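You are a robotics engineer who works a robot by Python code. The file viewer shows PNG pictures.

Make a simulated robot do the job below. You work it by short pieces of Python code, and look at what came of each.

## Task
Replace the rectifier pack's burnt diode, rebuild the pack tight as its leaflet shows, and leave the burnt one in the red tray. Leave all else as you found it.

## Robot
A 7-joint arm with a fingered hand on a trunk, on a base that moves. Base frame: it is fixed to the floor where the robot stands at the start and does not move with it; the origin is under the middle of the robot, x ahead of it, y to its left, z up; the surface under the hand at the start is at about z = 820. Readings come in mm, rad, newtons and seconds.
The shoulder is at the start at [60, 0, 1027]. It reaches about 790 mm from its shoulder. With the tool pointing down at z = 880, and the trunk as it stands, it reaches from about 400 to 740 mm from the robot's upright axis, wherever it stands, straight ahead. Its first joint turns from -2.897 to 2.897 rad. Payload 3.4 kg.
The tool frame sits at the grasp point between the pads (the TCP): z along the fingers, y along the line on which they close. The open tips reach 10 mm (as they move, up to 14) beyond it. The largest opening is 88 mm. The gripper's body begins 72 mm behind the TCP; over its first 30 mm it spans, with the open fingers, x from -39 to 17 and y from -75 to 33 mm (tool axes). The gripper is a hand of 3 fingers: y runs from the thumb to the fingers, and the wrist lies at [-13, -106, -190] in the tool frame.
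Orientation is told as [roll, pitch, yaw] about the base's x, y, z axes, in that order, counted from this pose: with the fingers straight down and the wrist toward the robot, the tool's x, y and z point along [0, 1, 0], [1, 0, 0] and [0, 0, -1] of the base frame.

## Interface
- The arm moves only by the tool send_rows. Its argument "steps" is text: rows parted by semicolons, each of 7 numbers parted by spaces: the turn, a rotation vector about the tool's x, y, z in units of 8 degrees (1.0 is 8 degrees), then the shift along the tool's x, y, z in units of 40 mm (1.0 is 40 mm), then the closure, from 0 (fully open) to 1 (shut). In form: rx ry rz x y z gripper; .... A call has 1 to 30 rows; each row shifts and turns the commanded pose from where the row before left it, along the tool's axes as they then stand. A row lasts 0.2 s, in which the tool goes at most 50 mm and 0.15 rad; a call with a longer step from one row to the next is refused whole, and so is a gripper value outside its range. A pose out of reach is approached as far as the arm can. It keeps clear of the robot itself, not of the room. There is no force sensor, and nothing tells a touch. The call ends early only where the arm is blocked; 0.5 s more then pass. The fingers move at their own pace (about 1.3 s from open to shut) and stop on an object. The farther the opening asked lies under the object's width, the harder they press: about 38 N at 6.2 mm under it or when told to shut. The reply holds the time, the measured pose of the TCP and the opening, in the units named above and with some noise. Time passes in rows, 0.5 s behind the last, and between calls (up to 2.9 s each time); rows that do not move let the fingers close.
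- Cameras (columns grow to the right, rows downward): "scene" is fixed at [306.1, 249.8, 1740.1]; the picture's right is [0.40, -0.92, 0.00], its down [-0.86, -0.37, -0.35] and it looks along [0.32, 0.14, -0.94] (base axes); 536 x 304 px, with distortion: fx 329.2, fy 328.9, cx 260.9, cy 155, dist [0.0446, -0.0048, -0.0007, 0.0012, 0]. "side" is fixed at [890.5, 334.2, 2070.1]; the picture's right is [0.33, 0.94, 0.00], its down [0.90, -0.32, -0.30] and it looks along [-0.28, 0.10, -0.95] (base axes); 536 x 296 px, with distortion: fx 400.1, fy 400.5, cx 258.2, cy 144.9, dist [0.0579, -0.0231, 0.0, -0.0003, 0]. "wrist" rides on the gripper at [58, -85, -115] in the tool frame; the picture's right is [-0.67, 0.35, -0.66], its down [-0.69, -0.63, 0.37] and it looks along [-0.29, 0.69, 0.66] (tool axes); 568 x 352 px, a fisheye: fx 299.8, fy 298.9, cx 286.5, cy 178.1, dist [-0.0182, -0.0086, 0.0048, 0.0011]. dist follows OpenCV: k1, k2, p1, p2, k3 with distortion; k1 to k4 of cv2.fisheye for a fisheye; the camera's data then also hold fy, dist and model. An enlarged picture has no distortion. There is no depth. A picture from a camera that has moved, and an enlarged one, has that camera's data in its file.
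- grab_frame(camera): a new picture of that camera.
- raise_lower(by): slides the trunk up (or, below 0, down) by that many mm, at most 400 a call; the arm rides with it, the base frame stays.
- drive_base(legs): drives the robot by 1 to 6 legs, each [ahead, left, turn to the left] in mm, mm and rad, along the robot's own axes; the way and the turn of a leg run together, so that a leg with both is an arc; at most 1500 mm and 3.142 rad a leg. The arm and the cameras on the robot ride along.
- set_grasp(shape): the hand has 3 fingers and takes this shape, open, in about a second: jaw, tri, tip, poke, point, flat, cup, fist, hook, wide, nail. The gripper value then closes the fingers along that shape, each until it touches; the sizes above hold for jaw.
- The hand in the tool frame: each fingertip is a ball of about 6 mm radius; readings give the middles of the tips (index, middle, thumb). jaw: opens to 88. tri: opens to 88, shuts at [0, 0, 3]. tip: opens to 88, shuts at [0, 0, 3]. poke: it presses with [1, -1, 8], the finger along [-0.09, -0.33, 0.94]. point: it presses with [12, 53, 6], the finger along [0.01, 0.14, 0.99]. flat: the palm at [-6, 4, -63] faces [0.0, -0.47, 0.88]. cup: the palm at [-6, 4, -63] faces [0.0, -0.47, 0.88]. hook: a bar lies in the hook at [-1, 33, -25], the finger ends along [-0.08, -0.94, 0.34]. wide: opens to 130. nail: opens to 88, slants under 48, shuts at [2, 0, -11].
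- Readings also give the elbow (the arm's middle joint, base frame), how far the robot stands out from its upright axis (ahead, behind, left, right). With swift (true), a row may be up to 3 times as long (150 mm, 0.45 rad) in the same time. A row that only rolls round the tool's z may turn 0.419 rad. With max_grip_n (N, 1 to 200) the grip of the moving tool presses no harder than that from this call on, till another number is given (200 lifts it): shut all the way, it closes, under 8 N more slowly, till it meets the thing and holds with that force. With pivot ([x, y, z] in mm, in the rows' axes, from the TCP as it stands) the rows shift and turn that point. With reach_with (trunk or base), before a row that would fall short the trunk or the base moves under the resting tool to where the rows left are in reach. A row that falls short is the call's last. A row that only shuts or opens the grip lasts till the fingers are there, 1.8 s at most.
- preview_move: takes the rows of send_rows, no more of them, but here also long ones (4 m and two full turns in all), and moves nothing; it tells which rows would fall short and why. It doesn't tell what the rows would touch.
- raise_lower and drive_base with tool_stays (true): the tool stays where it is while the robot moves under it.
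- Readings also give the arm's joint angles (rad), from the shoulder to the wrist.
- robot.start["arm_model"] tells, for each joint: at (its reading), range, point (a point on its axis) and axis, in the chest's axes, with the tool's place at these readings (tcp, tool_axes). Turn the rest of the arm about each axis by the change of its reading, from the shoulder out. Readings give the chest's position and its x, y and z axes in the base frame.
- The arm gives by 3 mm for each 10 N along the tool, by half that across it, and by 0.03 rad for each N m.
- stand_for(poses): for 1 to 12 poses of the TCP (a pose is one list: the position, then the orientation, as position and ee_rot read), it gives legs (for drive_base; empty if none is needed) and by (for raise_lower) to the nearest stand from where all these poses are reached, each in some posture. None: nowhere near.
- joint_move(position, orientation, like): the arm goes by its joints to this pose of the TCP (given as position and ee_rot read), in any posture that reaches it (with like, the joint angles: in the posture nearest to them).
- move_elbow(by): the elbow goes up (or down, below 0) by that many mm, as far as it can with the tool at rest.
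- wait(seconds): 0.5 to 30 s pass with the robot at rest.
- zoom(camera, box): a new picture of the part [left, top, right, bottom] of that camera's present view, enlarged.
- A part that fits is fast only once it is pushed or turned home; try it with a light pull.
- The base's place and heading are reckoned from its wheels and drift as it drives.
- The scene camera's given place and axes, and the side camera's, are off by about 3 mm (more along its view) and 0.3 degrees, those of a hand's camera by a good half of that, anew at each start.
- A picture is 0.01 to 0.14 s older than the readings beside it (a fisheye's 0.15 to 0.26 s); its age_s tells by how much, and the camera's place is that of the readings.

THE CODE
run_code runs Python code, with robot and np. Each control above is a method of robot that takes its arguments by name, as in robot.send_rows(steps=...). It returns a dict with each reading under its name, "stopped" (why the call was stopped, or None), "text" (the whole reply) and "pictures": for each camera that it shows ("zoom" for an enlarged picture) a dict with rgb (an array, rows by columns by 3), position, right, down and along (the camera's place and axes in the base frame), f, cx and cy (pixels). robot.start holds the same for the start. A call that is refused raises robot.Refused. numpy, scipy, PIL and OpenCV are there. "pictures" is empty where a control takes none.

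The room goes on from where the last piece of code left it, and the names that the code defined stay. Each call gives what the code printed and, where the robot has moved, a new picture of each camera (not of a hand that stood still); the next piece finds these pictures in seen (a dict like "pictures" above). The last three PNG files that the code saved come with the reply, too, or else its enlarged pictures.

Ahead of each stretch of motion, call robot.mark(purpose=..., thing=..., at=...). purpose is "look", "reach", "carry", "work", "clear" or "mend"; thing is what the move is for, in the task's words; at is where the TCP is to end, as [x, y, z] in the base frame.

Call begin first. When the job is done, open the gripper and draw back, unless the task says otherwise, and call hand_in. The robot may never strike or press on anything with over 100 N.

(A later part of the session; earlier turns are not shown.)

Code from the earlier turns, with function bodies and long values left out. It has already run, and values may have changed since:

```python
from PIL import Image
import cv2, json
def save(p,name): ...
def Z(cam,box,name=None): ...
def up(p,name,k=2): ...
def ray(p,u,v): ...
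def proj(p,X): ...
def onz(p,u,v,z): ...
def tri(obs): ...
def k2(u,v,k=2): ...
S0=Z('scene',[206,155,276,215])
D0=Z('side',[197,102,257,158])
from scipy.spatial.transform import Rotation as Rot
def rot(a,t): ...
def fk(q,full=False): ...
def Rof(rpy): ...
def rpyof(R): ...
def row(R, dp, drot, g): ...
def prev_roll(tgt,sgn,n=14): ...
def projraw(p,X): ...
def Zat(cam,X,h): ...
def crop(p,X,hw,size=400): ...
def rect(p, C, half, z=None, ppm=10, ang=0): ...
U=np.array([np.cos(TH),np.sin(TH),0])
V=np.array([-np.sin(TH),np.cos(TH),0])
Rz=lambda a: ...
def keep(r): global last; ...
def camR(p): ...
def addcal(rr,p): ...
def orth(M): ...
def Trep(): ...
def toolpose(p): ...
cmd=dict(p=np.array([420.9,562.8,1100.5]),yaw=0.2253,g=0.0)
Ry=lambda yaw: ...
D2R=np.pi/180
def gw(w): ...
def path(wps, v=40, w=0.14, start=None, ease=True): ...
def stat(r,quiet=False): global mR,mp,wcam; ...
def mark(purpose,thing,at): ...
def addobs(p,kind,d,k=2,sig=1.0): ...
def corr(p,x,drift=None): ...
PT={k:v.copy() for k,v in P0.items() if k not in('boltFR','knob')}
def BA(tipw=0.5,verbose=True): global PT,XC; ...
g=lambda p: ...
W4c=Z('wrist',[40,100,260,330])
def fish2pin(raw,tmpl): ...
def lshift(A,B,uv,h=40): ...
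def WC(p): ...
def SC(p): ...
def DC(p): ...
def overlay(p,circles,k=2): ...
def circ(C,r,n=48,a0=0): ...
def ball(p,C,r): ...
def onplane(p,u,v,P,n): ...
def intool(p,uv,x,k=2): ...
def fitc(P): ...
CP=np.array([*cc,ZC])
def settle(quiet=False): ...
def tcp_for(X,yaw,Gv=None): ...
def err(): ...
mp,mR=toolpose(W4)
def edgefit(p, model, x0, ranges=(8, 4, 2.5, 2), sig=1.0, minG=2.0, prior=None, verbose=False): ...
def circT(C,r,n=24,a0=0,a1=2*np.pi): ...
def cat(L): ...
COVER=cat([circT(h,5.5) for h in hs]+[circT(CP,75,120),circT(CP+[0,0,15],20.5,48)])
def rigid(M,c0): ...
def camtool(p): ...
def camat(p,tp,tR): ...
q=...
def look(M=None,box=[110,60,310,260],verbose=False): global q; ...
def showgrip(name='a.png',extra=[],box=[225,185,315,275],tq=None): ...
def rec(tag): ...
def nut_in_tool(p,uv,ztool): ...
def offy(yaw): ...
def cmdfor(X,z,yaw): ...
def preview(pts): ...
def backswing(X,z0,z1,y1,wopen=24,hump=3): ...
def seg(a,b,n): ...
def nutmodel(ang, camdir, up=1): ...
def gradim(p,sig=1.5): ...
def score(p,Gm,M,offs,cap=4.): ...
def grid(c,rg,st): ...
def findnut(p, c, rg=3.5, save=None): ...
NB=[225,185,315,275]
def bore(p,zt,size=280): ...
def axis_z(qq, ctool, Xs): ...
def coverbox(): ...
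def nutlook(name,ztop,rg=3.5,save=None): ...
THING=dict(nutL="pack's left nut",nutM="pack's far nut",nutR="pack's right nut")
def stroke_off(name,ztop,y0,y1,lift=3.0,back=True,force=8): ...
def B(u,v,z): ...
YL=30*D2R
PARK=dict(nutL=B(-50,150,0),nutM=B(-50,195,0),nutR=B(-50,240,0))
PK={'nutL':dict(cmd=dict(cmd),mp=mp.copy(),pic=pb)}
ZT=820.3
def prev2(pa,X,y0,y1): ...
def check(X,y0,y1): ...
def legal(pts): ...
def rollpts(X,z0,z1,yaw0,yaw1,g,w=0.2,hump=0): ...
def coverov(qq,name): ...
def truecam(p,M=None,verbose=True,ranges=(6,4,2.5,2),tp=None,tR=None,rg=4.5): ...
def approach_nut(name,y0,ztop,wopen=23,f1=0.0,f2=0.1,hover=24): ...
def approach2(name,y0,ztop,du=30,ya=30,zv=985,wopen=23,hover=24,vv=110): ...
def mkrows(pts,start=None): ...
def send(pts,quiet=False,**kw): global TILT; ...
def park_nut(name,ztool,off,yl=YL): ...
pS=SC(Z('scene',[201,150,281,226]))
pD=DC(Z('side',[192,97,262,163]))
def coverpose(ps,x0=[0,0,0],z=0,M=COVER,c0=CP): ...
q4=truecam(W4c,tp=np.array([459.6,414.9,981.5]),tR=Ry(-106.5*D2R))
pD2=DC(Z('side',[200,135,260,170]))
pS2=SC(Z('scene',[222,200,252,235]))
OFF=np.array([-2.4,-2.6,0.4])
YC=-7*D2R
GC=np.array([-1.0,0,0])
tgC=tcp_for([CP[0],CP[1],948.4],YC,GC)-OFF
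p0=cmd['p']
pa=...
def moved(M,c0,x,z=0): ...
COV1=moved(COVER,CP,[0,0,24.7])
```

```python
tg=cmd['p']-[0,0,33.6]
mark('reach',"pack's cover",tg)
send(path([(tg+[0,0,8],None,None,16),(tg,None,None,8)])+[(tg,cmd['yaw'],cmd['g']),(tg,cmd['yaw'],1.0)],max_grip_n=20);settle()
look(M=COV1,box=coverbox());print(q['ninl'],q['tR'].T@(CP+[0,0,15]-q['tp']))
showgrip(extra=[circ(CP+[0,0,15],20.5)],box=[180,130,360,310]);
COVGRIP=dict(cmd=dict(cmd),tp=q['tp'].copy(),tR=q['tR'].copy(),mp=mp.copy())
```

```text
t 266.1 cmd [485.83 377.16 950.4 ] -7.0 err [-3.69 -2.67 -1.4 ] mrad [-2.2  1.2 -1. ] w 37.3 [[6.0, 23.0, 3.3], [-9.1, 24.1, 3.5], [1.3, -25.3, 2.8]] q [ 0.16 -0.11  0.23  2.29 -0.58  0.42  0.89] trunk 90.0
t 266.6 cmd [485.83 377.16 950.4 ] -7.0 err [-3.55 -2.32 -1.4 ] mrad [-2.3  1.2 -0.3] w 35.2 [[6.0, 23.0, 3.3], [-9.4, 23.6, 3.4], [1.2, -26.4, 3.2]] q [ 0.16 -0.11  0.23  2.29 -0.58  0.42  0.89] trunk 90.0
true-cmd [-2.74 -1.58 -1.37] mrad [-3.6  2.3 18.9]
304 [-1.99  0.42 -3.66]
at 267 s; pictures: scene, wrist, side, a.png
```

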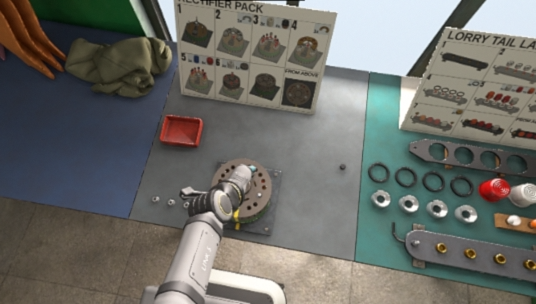

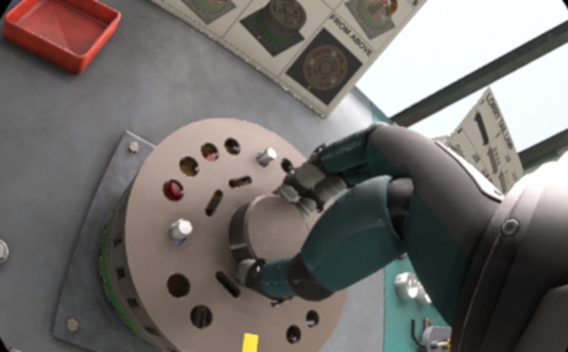

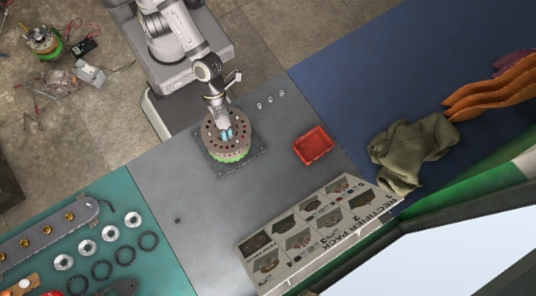

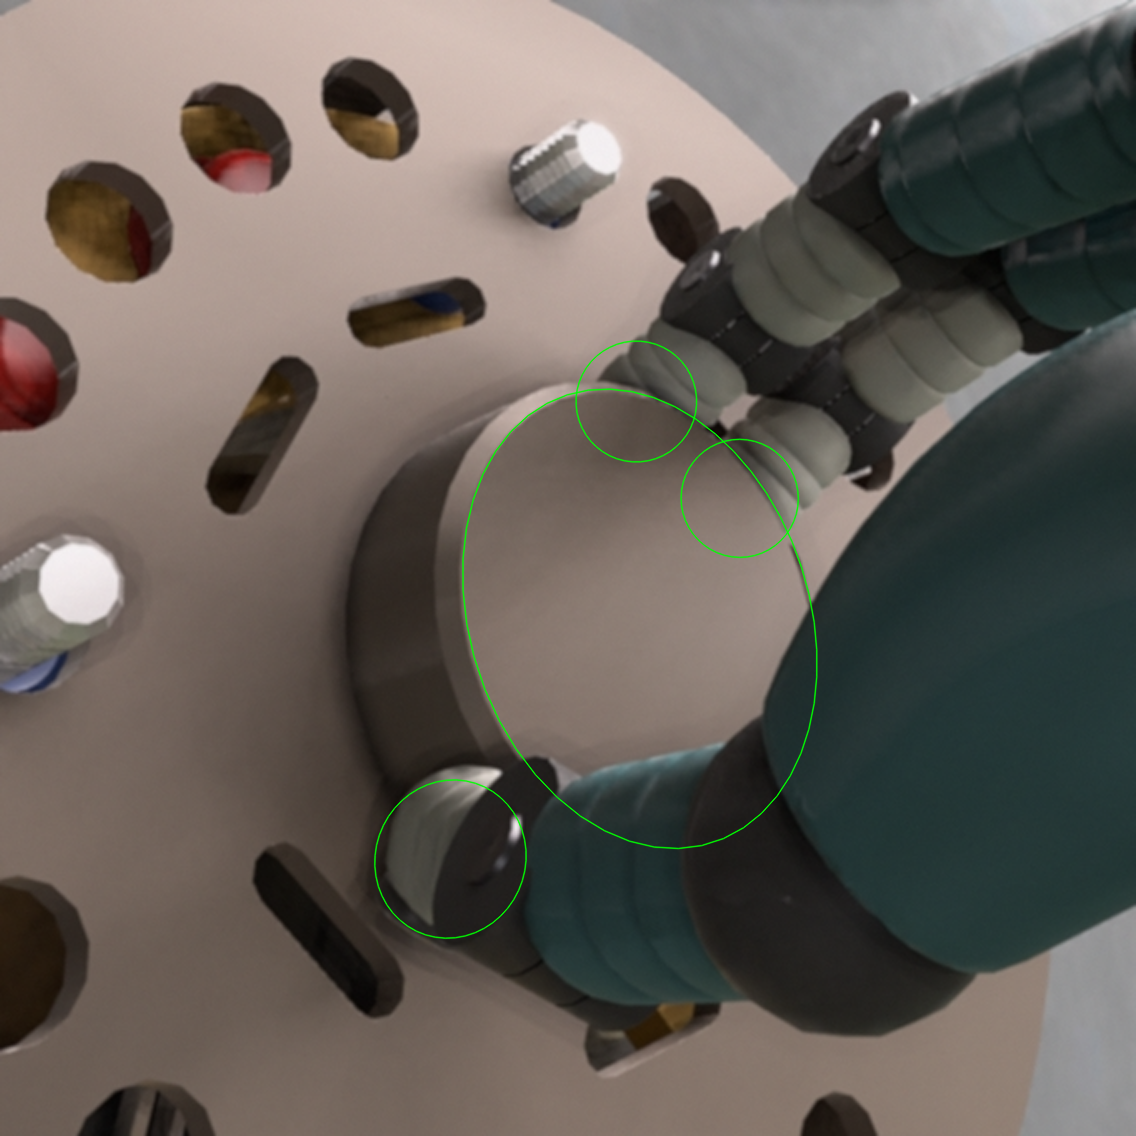

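```python
p0=cmd['p'].copy()
mark('carry',"pack's cover",p0+[0,0,85])
send(path([(p0+[0,0,16],None,None,6),(p0+[0,0,85],None,None,16)]),quiet=True);settle()
COVT=(COVER[0]-CP,COVER[1])
def inhand(M,p0t,R0t,box,ranges=(6,4,2.5,2),rg=4,save=None,prior=(3,3,3,30,30,30.),pic=None):
    # pose of a held part in the tool frame
    p=pic or Z('wrist',box);qq=camtool(p);MM=(M[0]@R0t.T+p0t,M[1]@R0t.T)
    Gm=gradim(p,2.0);offs=grid([0,0,0],rg,0.35);s=score(qq,Gm,MM,offs,cap=3);o=offs[s.argmax()];MM=(MM[0]+o,MM[1])
    x,n=edgefit(qq,rigid(MM,p0t+o),np.zeros(6),prior=np.array(prior),verbose=True,ranges=ranges)
    R=Rot.from_rotvec(x[3:]/1000).as_matrix()@R0t;t=p0t+o+x[:3]
    if save:
        im=cv2.resize(p['rgb'],None,fx=2,fy=2,interpolation=cv2.INTER_CUBIC)
        for uv in (proj(qq,M[0]@R.T+t)+0.5)*2-0.5: cv2.circle(im,tuple(np.round(uv*16).astype(int)),20,(0,255,0),-1,cv2.LINE_AA,4)
        Image.fromarray(im).save(save)
    return t,R,p
tR=COVGRIP['tR'];t0=tR.T@(CP-COVGRIP['tp']);R0=tR.T@Rz(0.0247)
tC,RC,pw=inhand(COVT,t0,R0,[105,105,352,352],save='a.png');print(t0,tC,Rot.from_matrix(mR@RC).as_rotvec()*1000)
pD=DC(Z('side',[192,90,262,163]));up(pD,'b.png')
```

```text
t 269.1 cmd [ 485.83  377.16 1035.4 ] -7.0 err [-3.36 -3.03 -0.17] mrad [-2.4 -0.6  2. ] w 33.4 [[5.6, 22.2, 3.6], [-10.3, 23.3, 3.5], [-0.9, -26.4, 1.8]] q [ 0.09 -0.24  0.15  2.12 -0.33  0.68  0.6 ] trunk 90.0
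edgefit [ -0.14   0.3    0.5   -1.81  14.49 -32.13] n 349 / 480 inl 307 med 0.26
[-1.94  0.45 11.34] [-2.92  0.59 11.84] [15.39 -6.48 39.93]
at 269 s; pictures: scene, wrist, side, a.png, b.png
```

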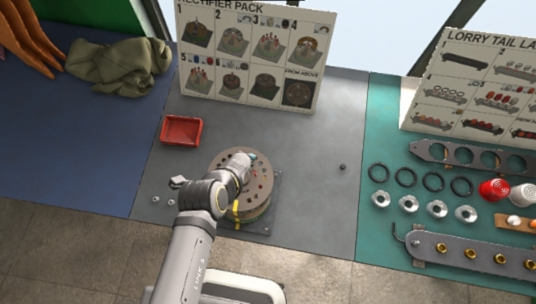

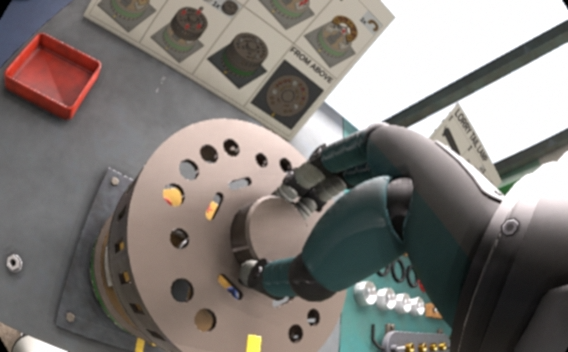

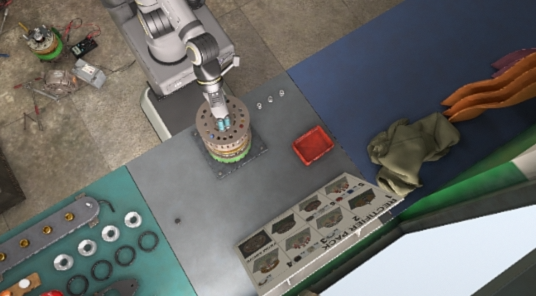

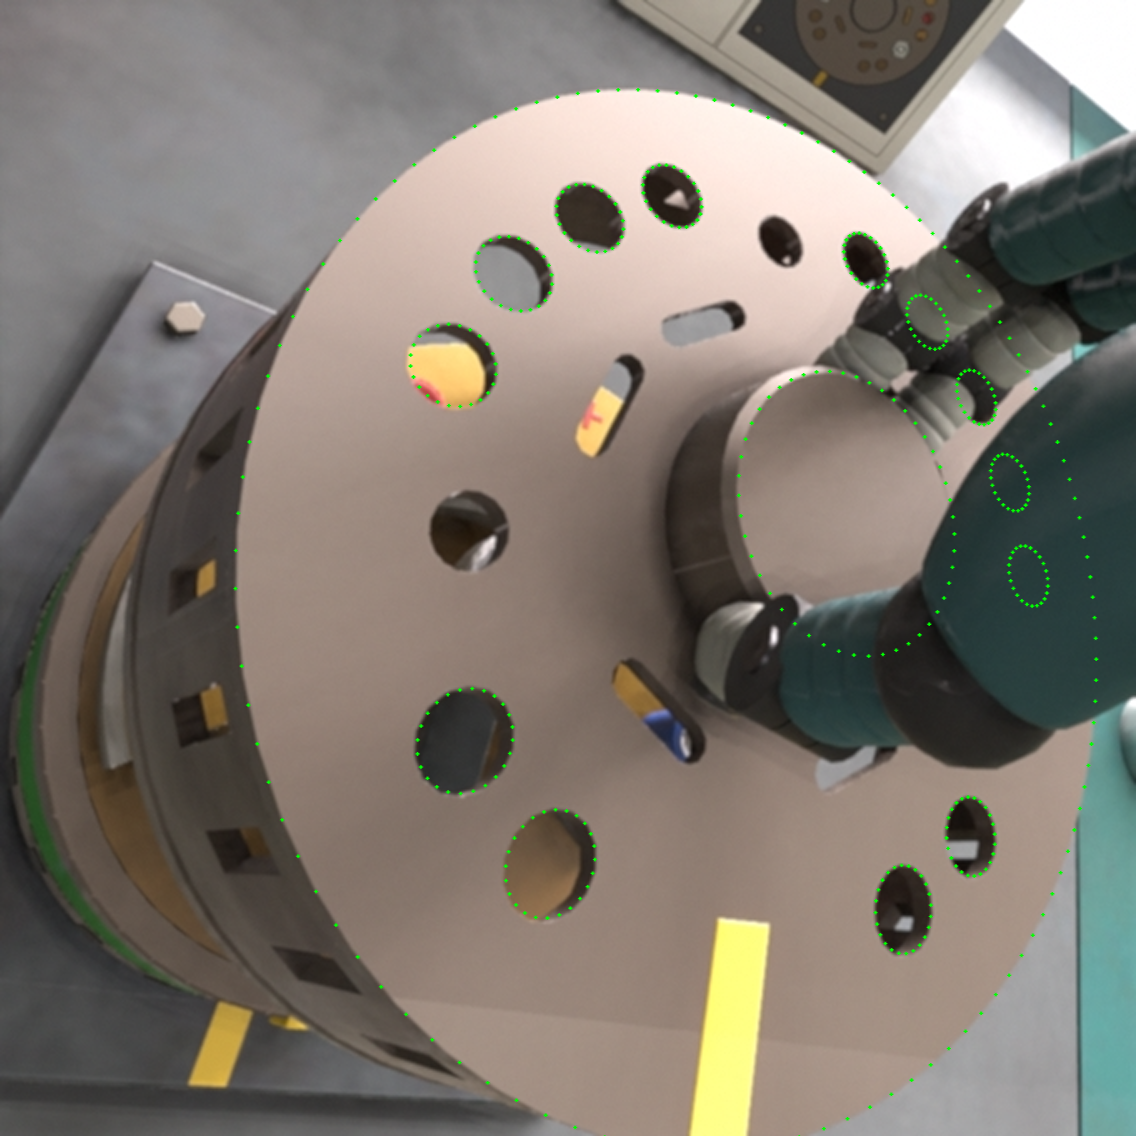

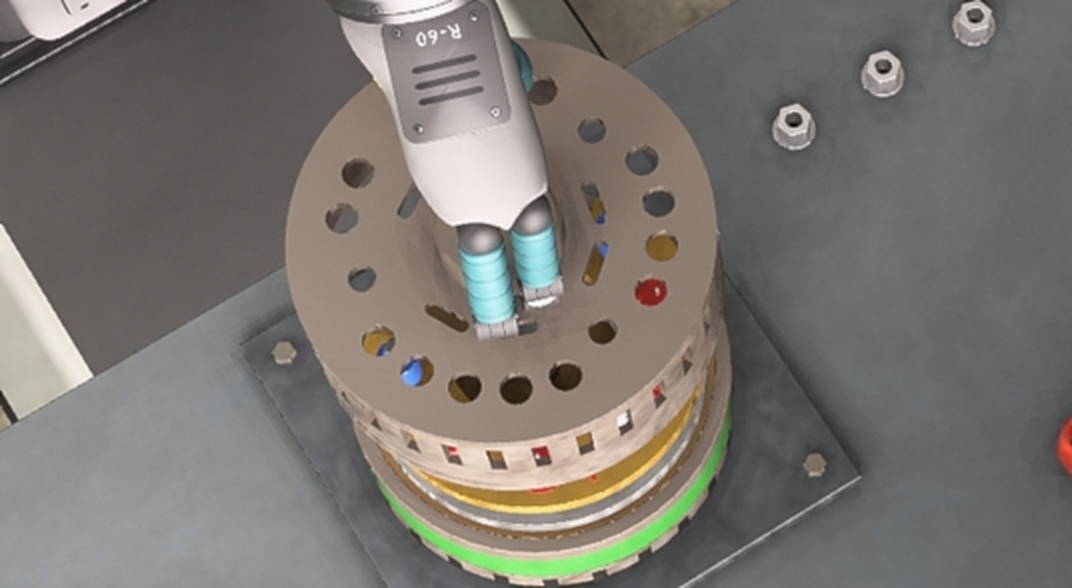

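```python
qq=camtool(pw)
for uv in((130,640),(150,790),(200,925),(137,560)):
    o,d=ray(qq,*k2(*uv));o=RC.T@(o-tC);d=RC.T@d
    for rad in(75,75.8):
        A_=d[:2]@d[:2];B_=2*o[:2]@d[:2];C_=o[:2]@o[:2]-rad**2;t=(-B_-np.sqrt(B_**2-4*A_*C_))/2/A_;print(uv,rad,(o+t*d).round(1),end=' ')
    print()
qD=pD
Xc=mp+mR@tC;Rw=mR@RC
def m(x):
    R=Rot.from_rotvec(x[3:]/1000).as_matrix()@Rw;return COVT[0]@R.T+Xc+x[:3],COVT[1]@R.T
x,n=edgefit(qD,m,np.zeros(6),prior=np.array([3,3,0.5,5,5,10]),verbose=True,ranges=(6,3,2))
R=Rot.from_rotvec(x[3:]/1000).as_matrix()@Rw
p2=DC(Z('side',[212,135,248,160]))
Image.fromarray(overlay(p2,[circ([0,0,-d],75,200)@R.T+Xc+x[:3] for d in(0,50,55,60)])).save('a.png')
```

```text
(130, 640) 75 [-40.8  62.9 -53.4] (130, 640) 75.8 [-41.7  63.3 -48.6] 
(150, 790) 75 [-56.   49.9 -52.3] (150, 790) 75.8 [-56.5  50.6 -47.8] 
(200, 925) 75 [-67.3  33.1 -61.1] (200, 925) 75.8 [-67.5  34.5 -55.3] 
(137, 560) 75 [-30.9  68.3 -55.8] (137, 560) 75.8 [-32.2  68.6 -50.2] 
edgefit [-1.43  0.45 -1.4  -0.34 -0.66 -0.76] n 415 / 480 inl 348 med 0.26
at 269 s; pictures: a.png
```

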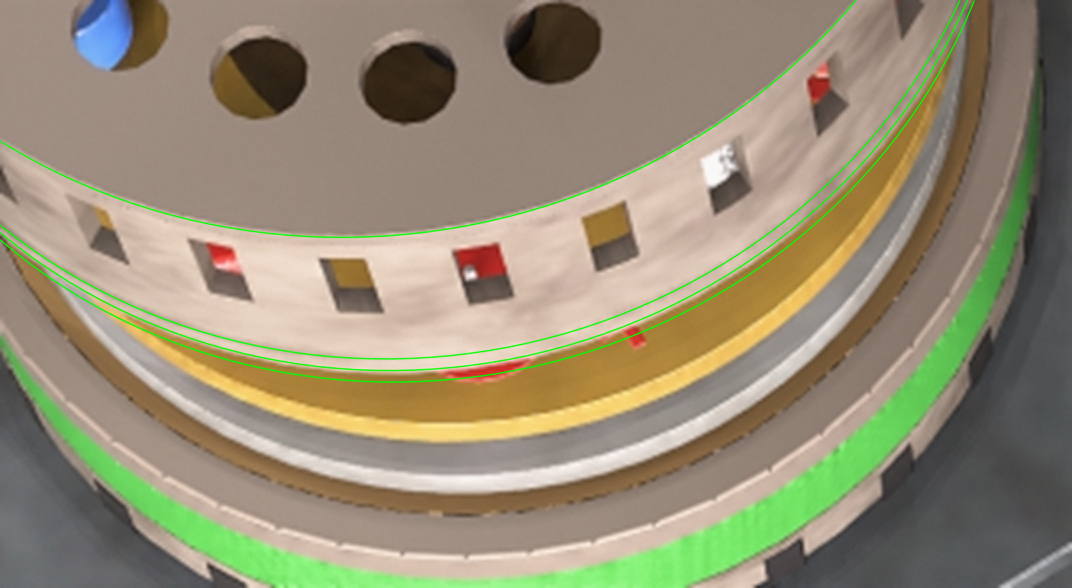

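```python
PARK['cover']=B(182,-105,0)
tg=PARK['cover']+[0,0,ZT+55+11.84-1.2]-np.array([-3,-2.5,-0.3])
p0=cmd['p'].copy();dxy=(tg-p0)*[1,1,0]
pc=path([(p0+0.85*dxy,None,None,36),(tg*[1,1,0]+[0,0,985],None,None,32),(tg+[0,0,22],None,None,32),(tg+[0,0,6],None,None,10),(tg,None,None,3)])
print(len(pc),preview(pc))
mark('carry',"pack's cover",tg)
send(pc,max_grip_n=16);settle()
tC2,RC2,pw=inhand(COVT,tC,RC,[105,105,352,352],save='a.png');print(tC2,Rot.from_matrix(mR@RC2).as_rotvec()*1000,'cover top z',(mp+mR@tC2))
```

```text
14 every row is in reach
t 272.3 cmd [687.37 315.05 886.24] -7.0 err [-2.23 -2.04 -0.16] mrad [-2.8 -0.9  1.2] w 34.3 [[5.6, 22.2, 3.6], [-8.7, 23.4, 3.3], [0.1, -25.7, 2.5]] q [ 0.17  0.66 -0.02  1.47 -0.24  0.38  0.36] trunk 90.0
t 272.8 cmd [687.37 315.05 886.24] -7.0 err [-2.27 -2.04 -0.28] mrad [-2.7 -0.7  0.9] w 34.4 [[5.6, 22.2, 3.6], [-8.7, 23.4, 3.3], [0.1, -25.2, 1.7]] q [ 0.17  0.66 -0.02  1.47 -0.24  0.38  0.36] trunk 90.0
edgefit [  0.15  -0.38  -0.36   1.95 -14.68   9.  ] n 351 / 480 inl 309 med 0.26
[-2.93  0.42 11.48] [ 0.83 -2.68 29.86] cover top z [685.17 310.02 874.49]
at 273 s; pictures: scene, wrist, side, a.png
```

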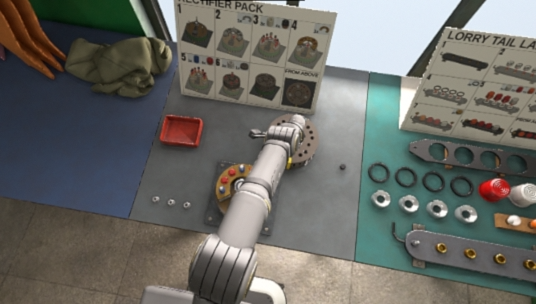

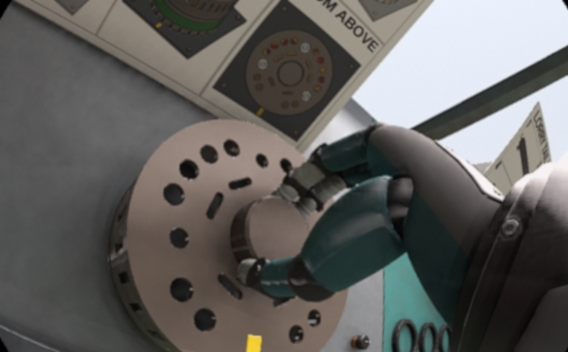

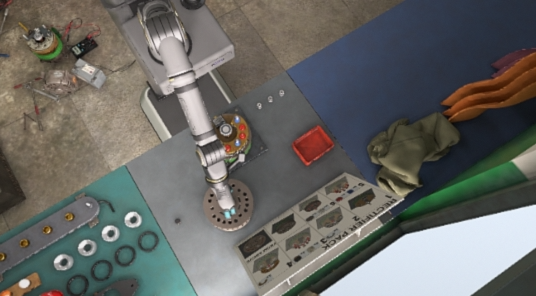

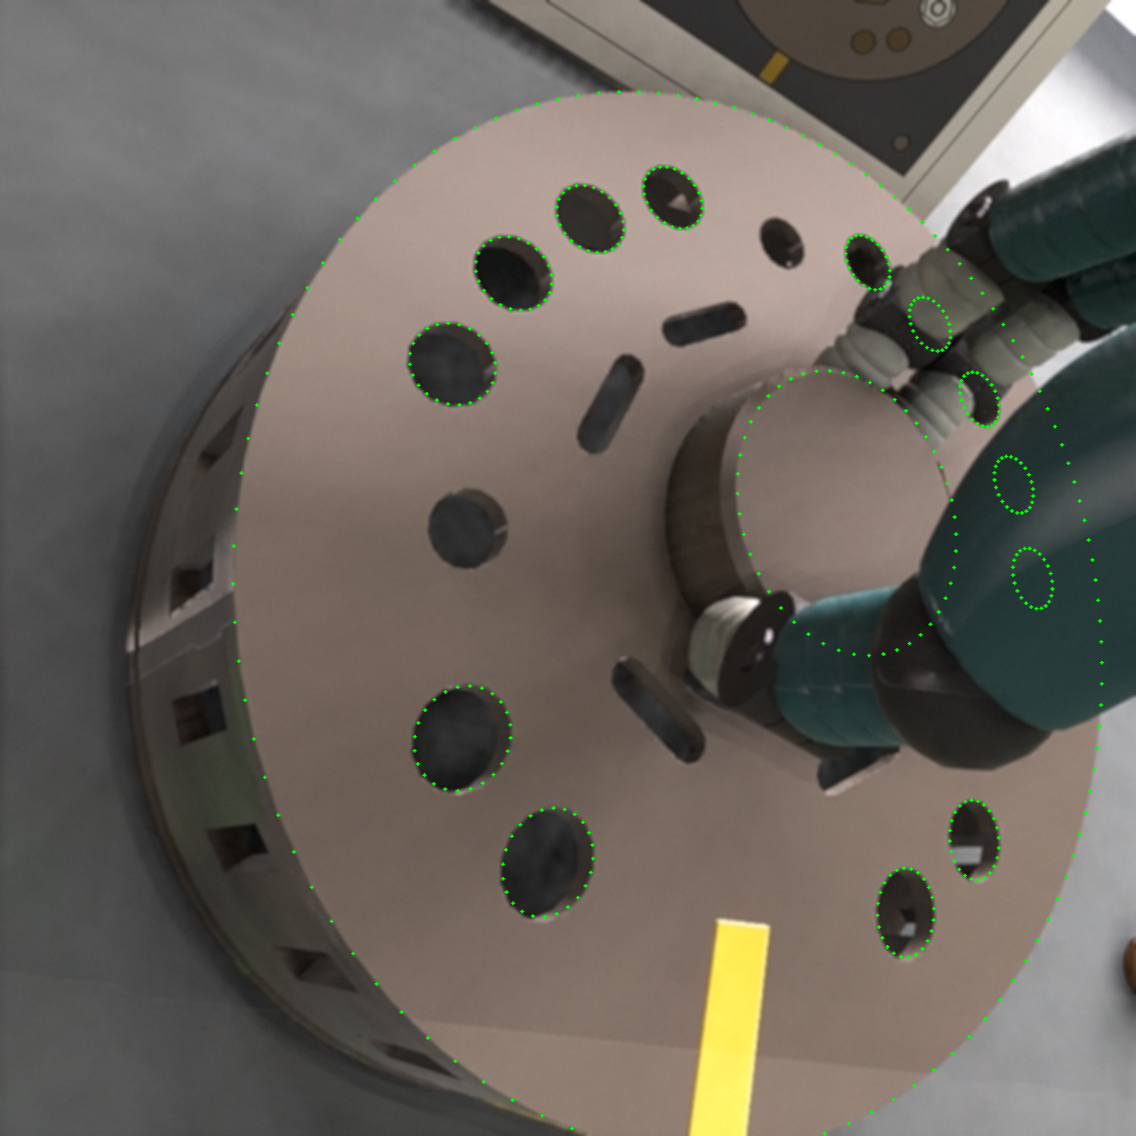

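```python
PK['cover']=dict(cmd=dict(cmd),mp=mp.copy(),tC=tC2,RC=RC2)
mark('clear',"pack's cover",B(90,-130,990))
p0=cmd['p'].copy()
send([(p0,cmd['yaw'],gw(60))]+path([(p0+[0,0,14],None,gw(60),10),(p0+[0,0,60]-8*U,None,None),(B(110,-135,990),10*D2R,None)],start=dict(p=p0,yaw=cmd['yaw'],g=gw(60))),quiet=True)
r=keep(robot.set_grasp(shape='tip'));cmd['g']=0.0;stat(r)
pS=SC(Z('scene',[206,158,276,226]));up(pS,'a.png')
pD=DC(Z('side',[197,104,257,164]));up(pD,'b.png')
```

```text
t 276.7 cmd [621.04 267.01 990.  ] 10.0 err [-3.04 -2.    1.2 ] mrad [-3.1  0.3  0.7] w 86.3 [[1.7, 47.8, 2.6], [-7.8, -2.4, -37.0], [-0.1, -49.7, 2.0]] q [ 0.66  0.32  0.35  1.65  0.14  0.57 -0.4 ] trunk 90.0
at 277 s; pictures: scene, wrist, side, a.png, b.png
```

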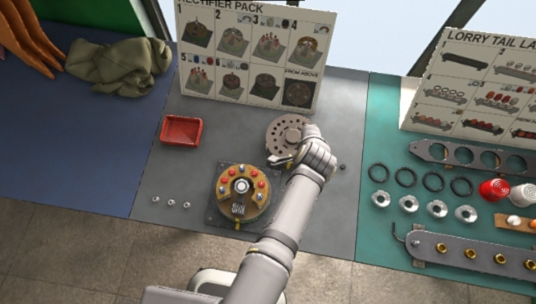

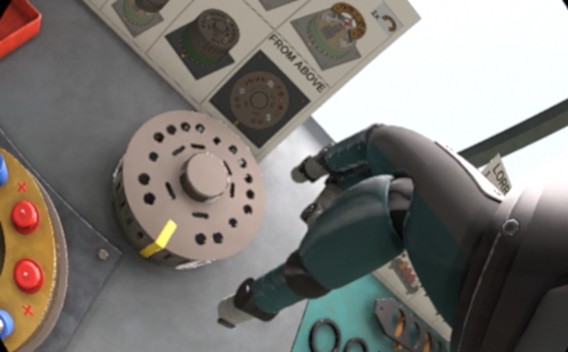

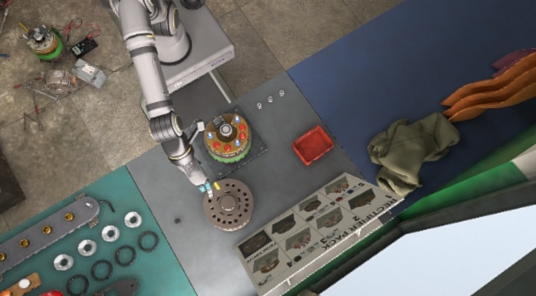

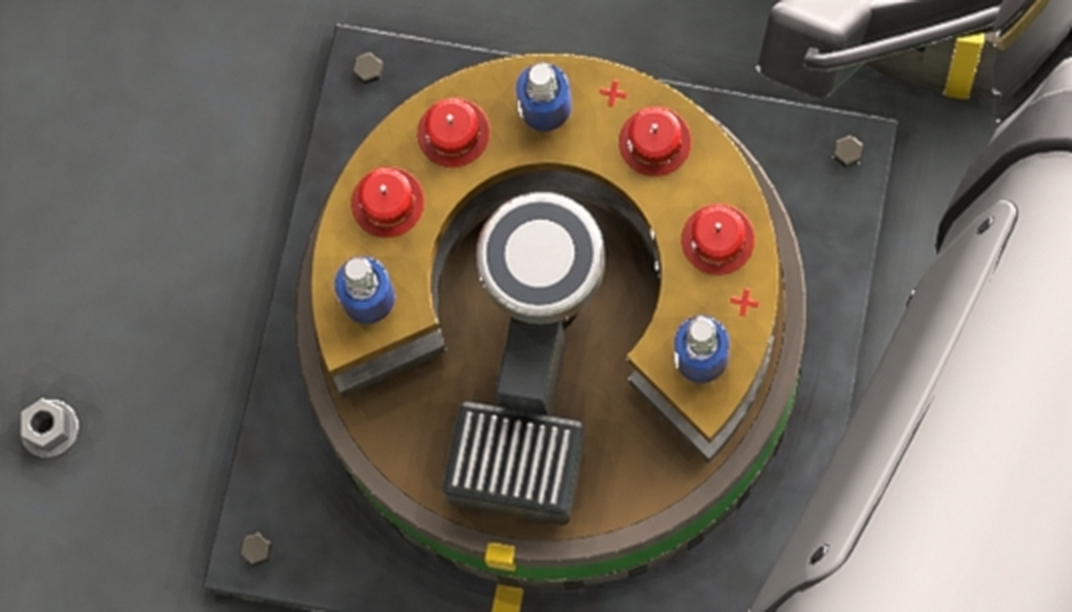

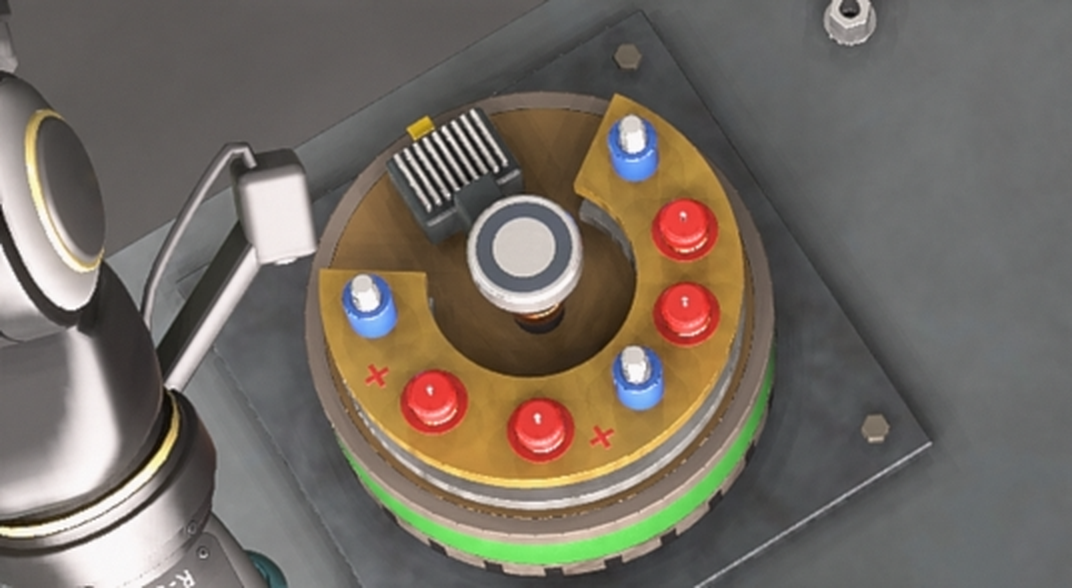

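```python
OP={'studL':((358,271),(630,127)),'studM':((541,76),(634,359)),'studR':((702,330),(364,287)),
'bearing':((540,254),(524,245)),'cornL_out':((332,374),(616,94)),'cornL_in':((439,322),(575,188)),'cornR_in':((628,358),(425,273)),'cornR_out':((709,440),(320,270)),
'plusM':((613,94),(601,437)),'plusR':((745,302),(376,376)),
'pin1':((383,187),(683,215)),'pin2':((450,117),(684,300)),'pin3':((654,127),(537,416)),'pin4':((718,226),(431,388))}
OPX={}
for k,o in OP.items():
    X,res=tri([(pS,*k2(*o[0])),(pD,*k2(*o[1]))]);OPX[k]=X;d=X-CP
    print(k,X,res,'r %.1f ang %.1f'%(np.hypot(*d[:2]),np.degrees(np.arctan2(d[1],d[0]))))
OPEN_S,OPEN_D=pS,pD
pw=Z('wrist',[0,140,130,352]);up(pw,'a.png')
pS1=SC(Zat('scene',PT['nutR']-[0,0,20],14));pD1=DC(Zat('side',PT['nutR']-[0,0,20],12))
up(pS1,'b.png');up(pD1,'c.png')
```

```text
studL [458.24 416.37 944.97] [0.04 0.04] r 49.6 ang 120.4
studM [529.08 393.68 944.47] [0.1 0.1] r 50.0 ang 23.7
studR [480.19 323.87 944.87] [0.15 0.15] r 49.8 ang -93.6
bearing [482.74 373.56 942.13] [0.33 0.33] r 0.6 ang -179.5
cornL_out [434.4  417.53 913.67] [0.55 0.55] r 65.8 ang 138.0
cornL_in [459.83 395.82 913.64] [0.06 0.06] r 32.4 ang 136.5
cornR_in [471.2  342.78 914.58] [0.24 0.24] r 33.1 ang -111.5
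cornR_out [459.03 312.56 914.04] [0. 0.] r 65.7 ang -111.7
plusM [540.29 377.63 915.84] [0.1 0.1] r 57.1 ang 4.1
plusR [498.6  318.54 916.28] [0.01 0.01] r 57.1 ang -74.5
pin1 [485.61 423.52 930.47] [0.04 0.04] r 50.0 ang 87.4
pin2 [511.74 414.93 930.28] [0.11 0.11] r 50.2 ang 55.5
pin3 [531.83 360.82 930.19] [0.01 0.01] r 50.2 ang -14.7
pin4 [512.47 333.05 929.75] [0.24 0.24] r 49.9 ang -54.3
at 277 s; pictures: a.png, b.png, c.png
```

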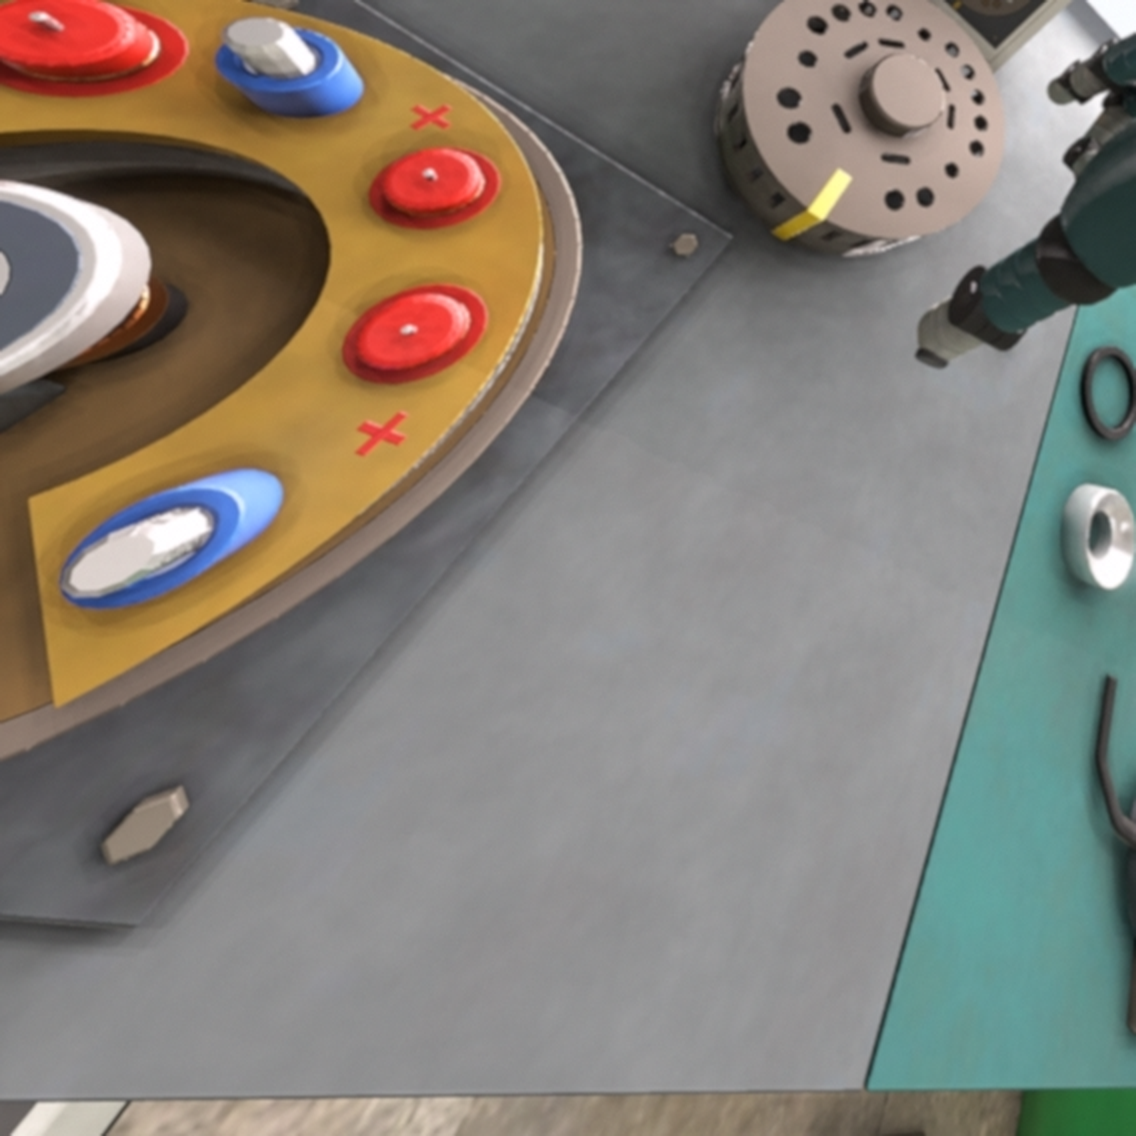

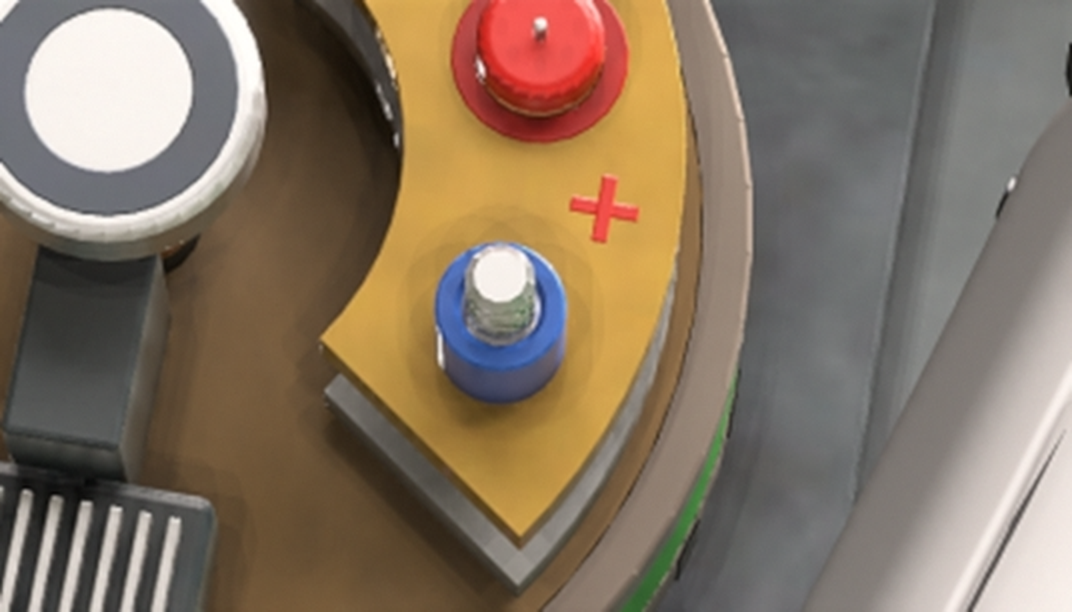

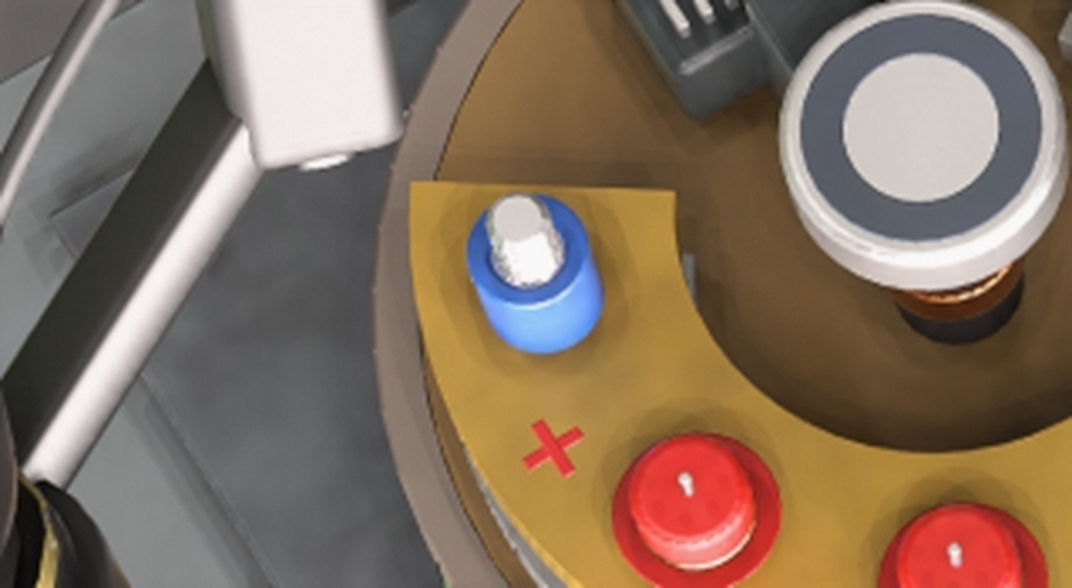

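```python
print('stud',tri([(pS1,*k2(498,272)),(pD1,*k2(518,216))]))
print('sp top',tri([(pS1,*k2(501,306)),(pD1,*k2(530,248))]),'r',66/2/pS1['f']*np.linalg.norm(PT['nutR']-pS1['position']))
print('plus',tri([(pS1,*k2(604,208)),(pD1,*k2(553,448))]))
print('corner',tri([(pS1,*k2(521,539)),(pD1,*k2(410,181))]),tri([(pS1,*k2(321,342)),(pD1,*k2(675,192))]))
print('bearing',tri([(pS1,*k2(109,90)),(pD1,*k2(921,127))]))
print('pin',tri([(pS1,*k2(540,25)),(pD1,*k2(685,478))]))
SR=np.array([479.9,324.0,0])
ims=[]
for p in(pS1,pD1):
    ims.append(overlay(p,[circ(SR+[0,0,934.5],6.75),circ(SR+[0,0,915.5],6.75),circ(SR+[0,0,946.5],2.7),circ(CP*[1,1,0]+[0,0,915.5],66,200),circ(CP*[1,1,0]+[0,0,915.5],33,200),circ(CP*[1,1,0]+[0,0,943],17,200),circ(OPX['pin4']*[1,1,0]+[0,0,915.5],9.5),circ(OPX['pin4']*[1,1,0]+[0,0,925],7)]))
Image.fromarray(np.vstack(ims)).save('a.png')
```

```text
stud (array([479.74, 324.03, 947.76]), array([0.11, 0.11]))
sp top (array([479.21, 323.77, 934.02]), array([0.39, 0.39])) r 7.398235888256625
plus (array([498.45, 318.75, 916.23]), array([0.08, 0.08]))
corner (array([459.12, 312.45, 915.52]), array([0.18, 0.18])) (array([471.24, 342.95, 914.6 ]), array([0.25, 0.25]))
bearing (array([483.03, 373.54, 941.45]), array([0.15, 0.15]))
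pin (array([512.19, 332.83, 930.14]), array([0.13, 0.13]))
at 277 s; pictures: a.png
```

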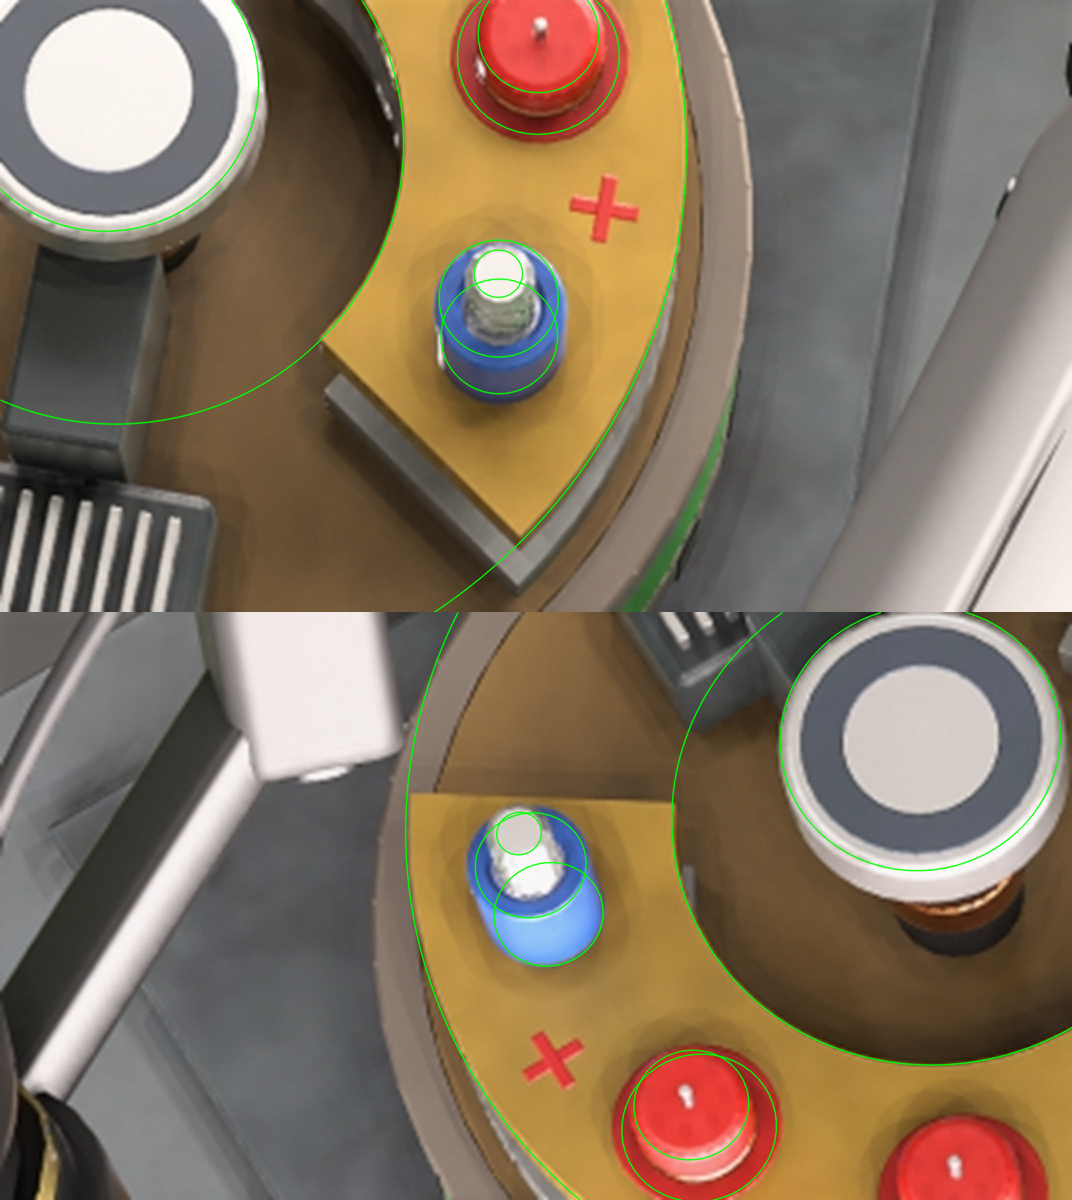

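```python
STUD={k:PT['nut'+k]*[1,1,0] for k in 'LMR'}
def pol(r,a,z=0): return np.array([CP[0]+r*np.cos(a*D2R),CP[1]+r*np.sin(a*D2R),z])
RED=[pol(50,a) for a in(87.4,55.5,-14.7,-54.3)]
def fingers(wd,xs=(0,)):
    y0=wd/2+6.2;out=[]
    chains=[[(x,y0,2.6,6.2),(x,y0+7.4,-8.2,7.3),(x,y0+15,-26,8)] for x in xs]+[[(0,-y0,2,6.4),(0,-y0-11,-16.7,8.7),(0,-y0-17,-40,10.5)]]
    for ch in chains:
        ch=np.array(ch)
        for a_,b_ in zip(ch[:-1],ch[1:]):
            for t in np.linspace(0,1,8):out.append(a_+(b_-a_)*t)
    return np.array(out)
def clear(tcp,yaw,wd,obs,xs=(0,)):
    F=fingers(wd,xs);P=F[:,:3]@Ry(yaw).T+tcp;best=(99,'')
    for nm,c,rad,top in obs:
        dr=np.hypot(*(P[:,:2]-c[:2]).T)-rad;dz=P[:,2]-top
        d=np.where((dr>0)&(dz>0),np.hypot(dr,dz),np.maximum(dr,dz))-F[:,3]
        if d.min()<best[0]:best=(round(d.min(),1),nm)
    return best
obsU=[('bearing',CP,17.5,942)]+[('red',c,7.5,925) for c in RED]+[('pin',c,1,930.3) for c in RED]
for k in 'RML':
    print(k,[(y,clear(STUD[k]+[0,0,931],y*D2R,27,obsU)[0]) for y in range(-60,91,10)])
```

```text
R [(-60, np.float64(4.7)), (-50, np.float64(9.5)), (-40, np.float64(14.4)), (-30, np.float64(11.0)), (-20, np.float64(7.7)), (-10, np.float64(4.8)), (0, np.float64(2.5)), (10, np.float64(1.3)), (20, np.float64(1.2)), (30, np.float64(2.4)), (40, np.float64(4.6)), (50, np.float64(6.4)), (60, np.float64(1.9)), (70, np.float64(-1.6)), (80, np.float64(-3.5)), (90, np.float64(-3.7))]
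M [(-60, np.float64(-2.3)), (-50, np.float64(-2.4)), (-40, np.float64(-2.3)), (-30, np.float64(-1.1)), (-20, np.float64(1.3)), (-10, np.float64(4.4)), (0, np.float64(0.9)), (10, np.float64(-2.2)), (20, np.float64(-3.7)), (30, np.float64(-3.5)), (40, np.float64(-1.7)), (50, np.float64(1.7)), (60, np.float64(6.0)), (70, np.float64(4.2)), (80, np.float64(2.1)), (90, np.float64(0.9))]
L [(-60, np.float64(-3.7)), (-50, np.float64(-2.8)), (-40, np.float64(-0.1)), (-30, np.float64(3.8)), (-20, np.float64(3.0)), (-10, np.float64(0.1)), (0, np.float64(-2.0)), (10, np.float64(-2.7)), (20, np.float64(-2.6)), (30, np.float64(-1.7)), (40, np.float64(0.6)), (50, np.float64(3.6)), (60, np.float64(6.9)), (70, np.float64(10.2)), (80, np.float64(7.7)), (90, np.float64(3.1))]
at 277 s; pictures: none, as the robot has not moved
```

```python
OFF=np.array([-2.8,-2.2,0.0])
YS=dict(R=-30*D2R,M=61*D2R,L=68*D2R)
tg=tcp_for(STUD['R']+[0,0,962],YS['R'])-OFF
mark('reach',"right blue spacer",tg-[0,0,31])
pa=path([(tg+[0,0,16]+25*U-15*V,-22*D2R,None),(tg,YS['R'],None,20)],v=30,w=0.12);pa=[(p,y,gw(27)) for p,y,g in pa]
send(pa,quiet=True,max_grip_n=4);settle()
CB=CP*[1,1,0]
OPEN=cat([circT(CB+[0,0,941.8],9.4,36),circT(CB+[0,0,941.8],14.2,48),circT(CB+[0,0,915.5],66,90,-111*D2R,137*D2R),circT(CB+[0,0,915.5],33,50,-111*D2R,137*D2R)]+[circT(c+[0,0,915.6],10.2,24) for c in RED]+[circT(STUD[k]+[0,0,946.8],2.75,12) for k in 'LMR'])
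def dots(qq,P,name=None):
    im=cv2.resize(qq['rgb'],None,fx=2,fy=2,interpolation=cv2.INTER_CUBIC)
    for uv in (proj(qq,P)+0.5)*2-0.5:
        if np.abs(uv).max()<1e4: cv2.circle(im,tuple(np.round(uv*16).astype(int)),20,(0,255,0),-1,cv2.LINE_AA,4)
    if name:Image.fromarray(im).save(name)
    return im
def packbox(z=925,h=110):
    p=robot.grab_frame(camera='wrist')['pictures']['wrist'];u,v=projraw(p,CB+[0,0,z])
    u=np.clip(u,h,568-h);v=np.clip(v,h,352-h);return [int(u-h),int(v-h),int(u+h),int(v+h)]
look(M=OPEN,box=packbox());print(q['ninl'],len(OPEN[0]));dots(q,OPEN[0],'a.png');HV1=q
showgrip('b.png',extra=[circ(STUD['R']+[0,0,934.3],7.4),circ(STUD['R']+[0,0,915.5],7.4),circ(STUD['R']+[0,0,946.8],2.75)],box=[190,195,290,295]);
```

```text
t 279.3 cmd [482.88 326.   962.  ] -30.0 err [-3.18 -4.    0.03] mrad [-0.1 -5.2  0.9] w 28.6 [[0.8, 20.5, 2.5], [-7.2, -3.3, -39.2], [1.0, -20.0, 2.4]] q [ 0.34 -0.13  0.36  2.27 -0.7   0.62  1.27] trunk 90.0
true-cmd [-2.28 -3.04 -0.37] mrad [-1.5 12.5 -0.1]
224 356
at 279 s; pictures: scene, wrist, side, a.png, b.png
```

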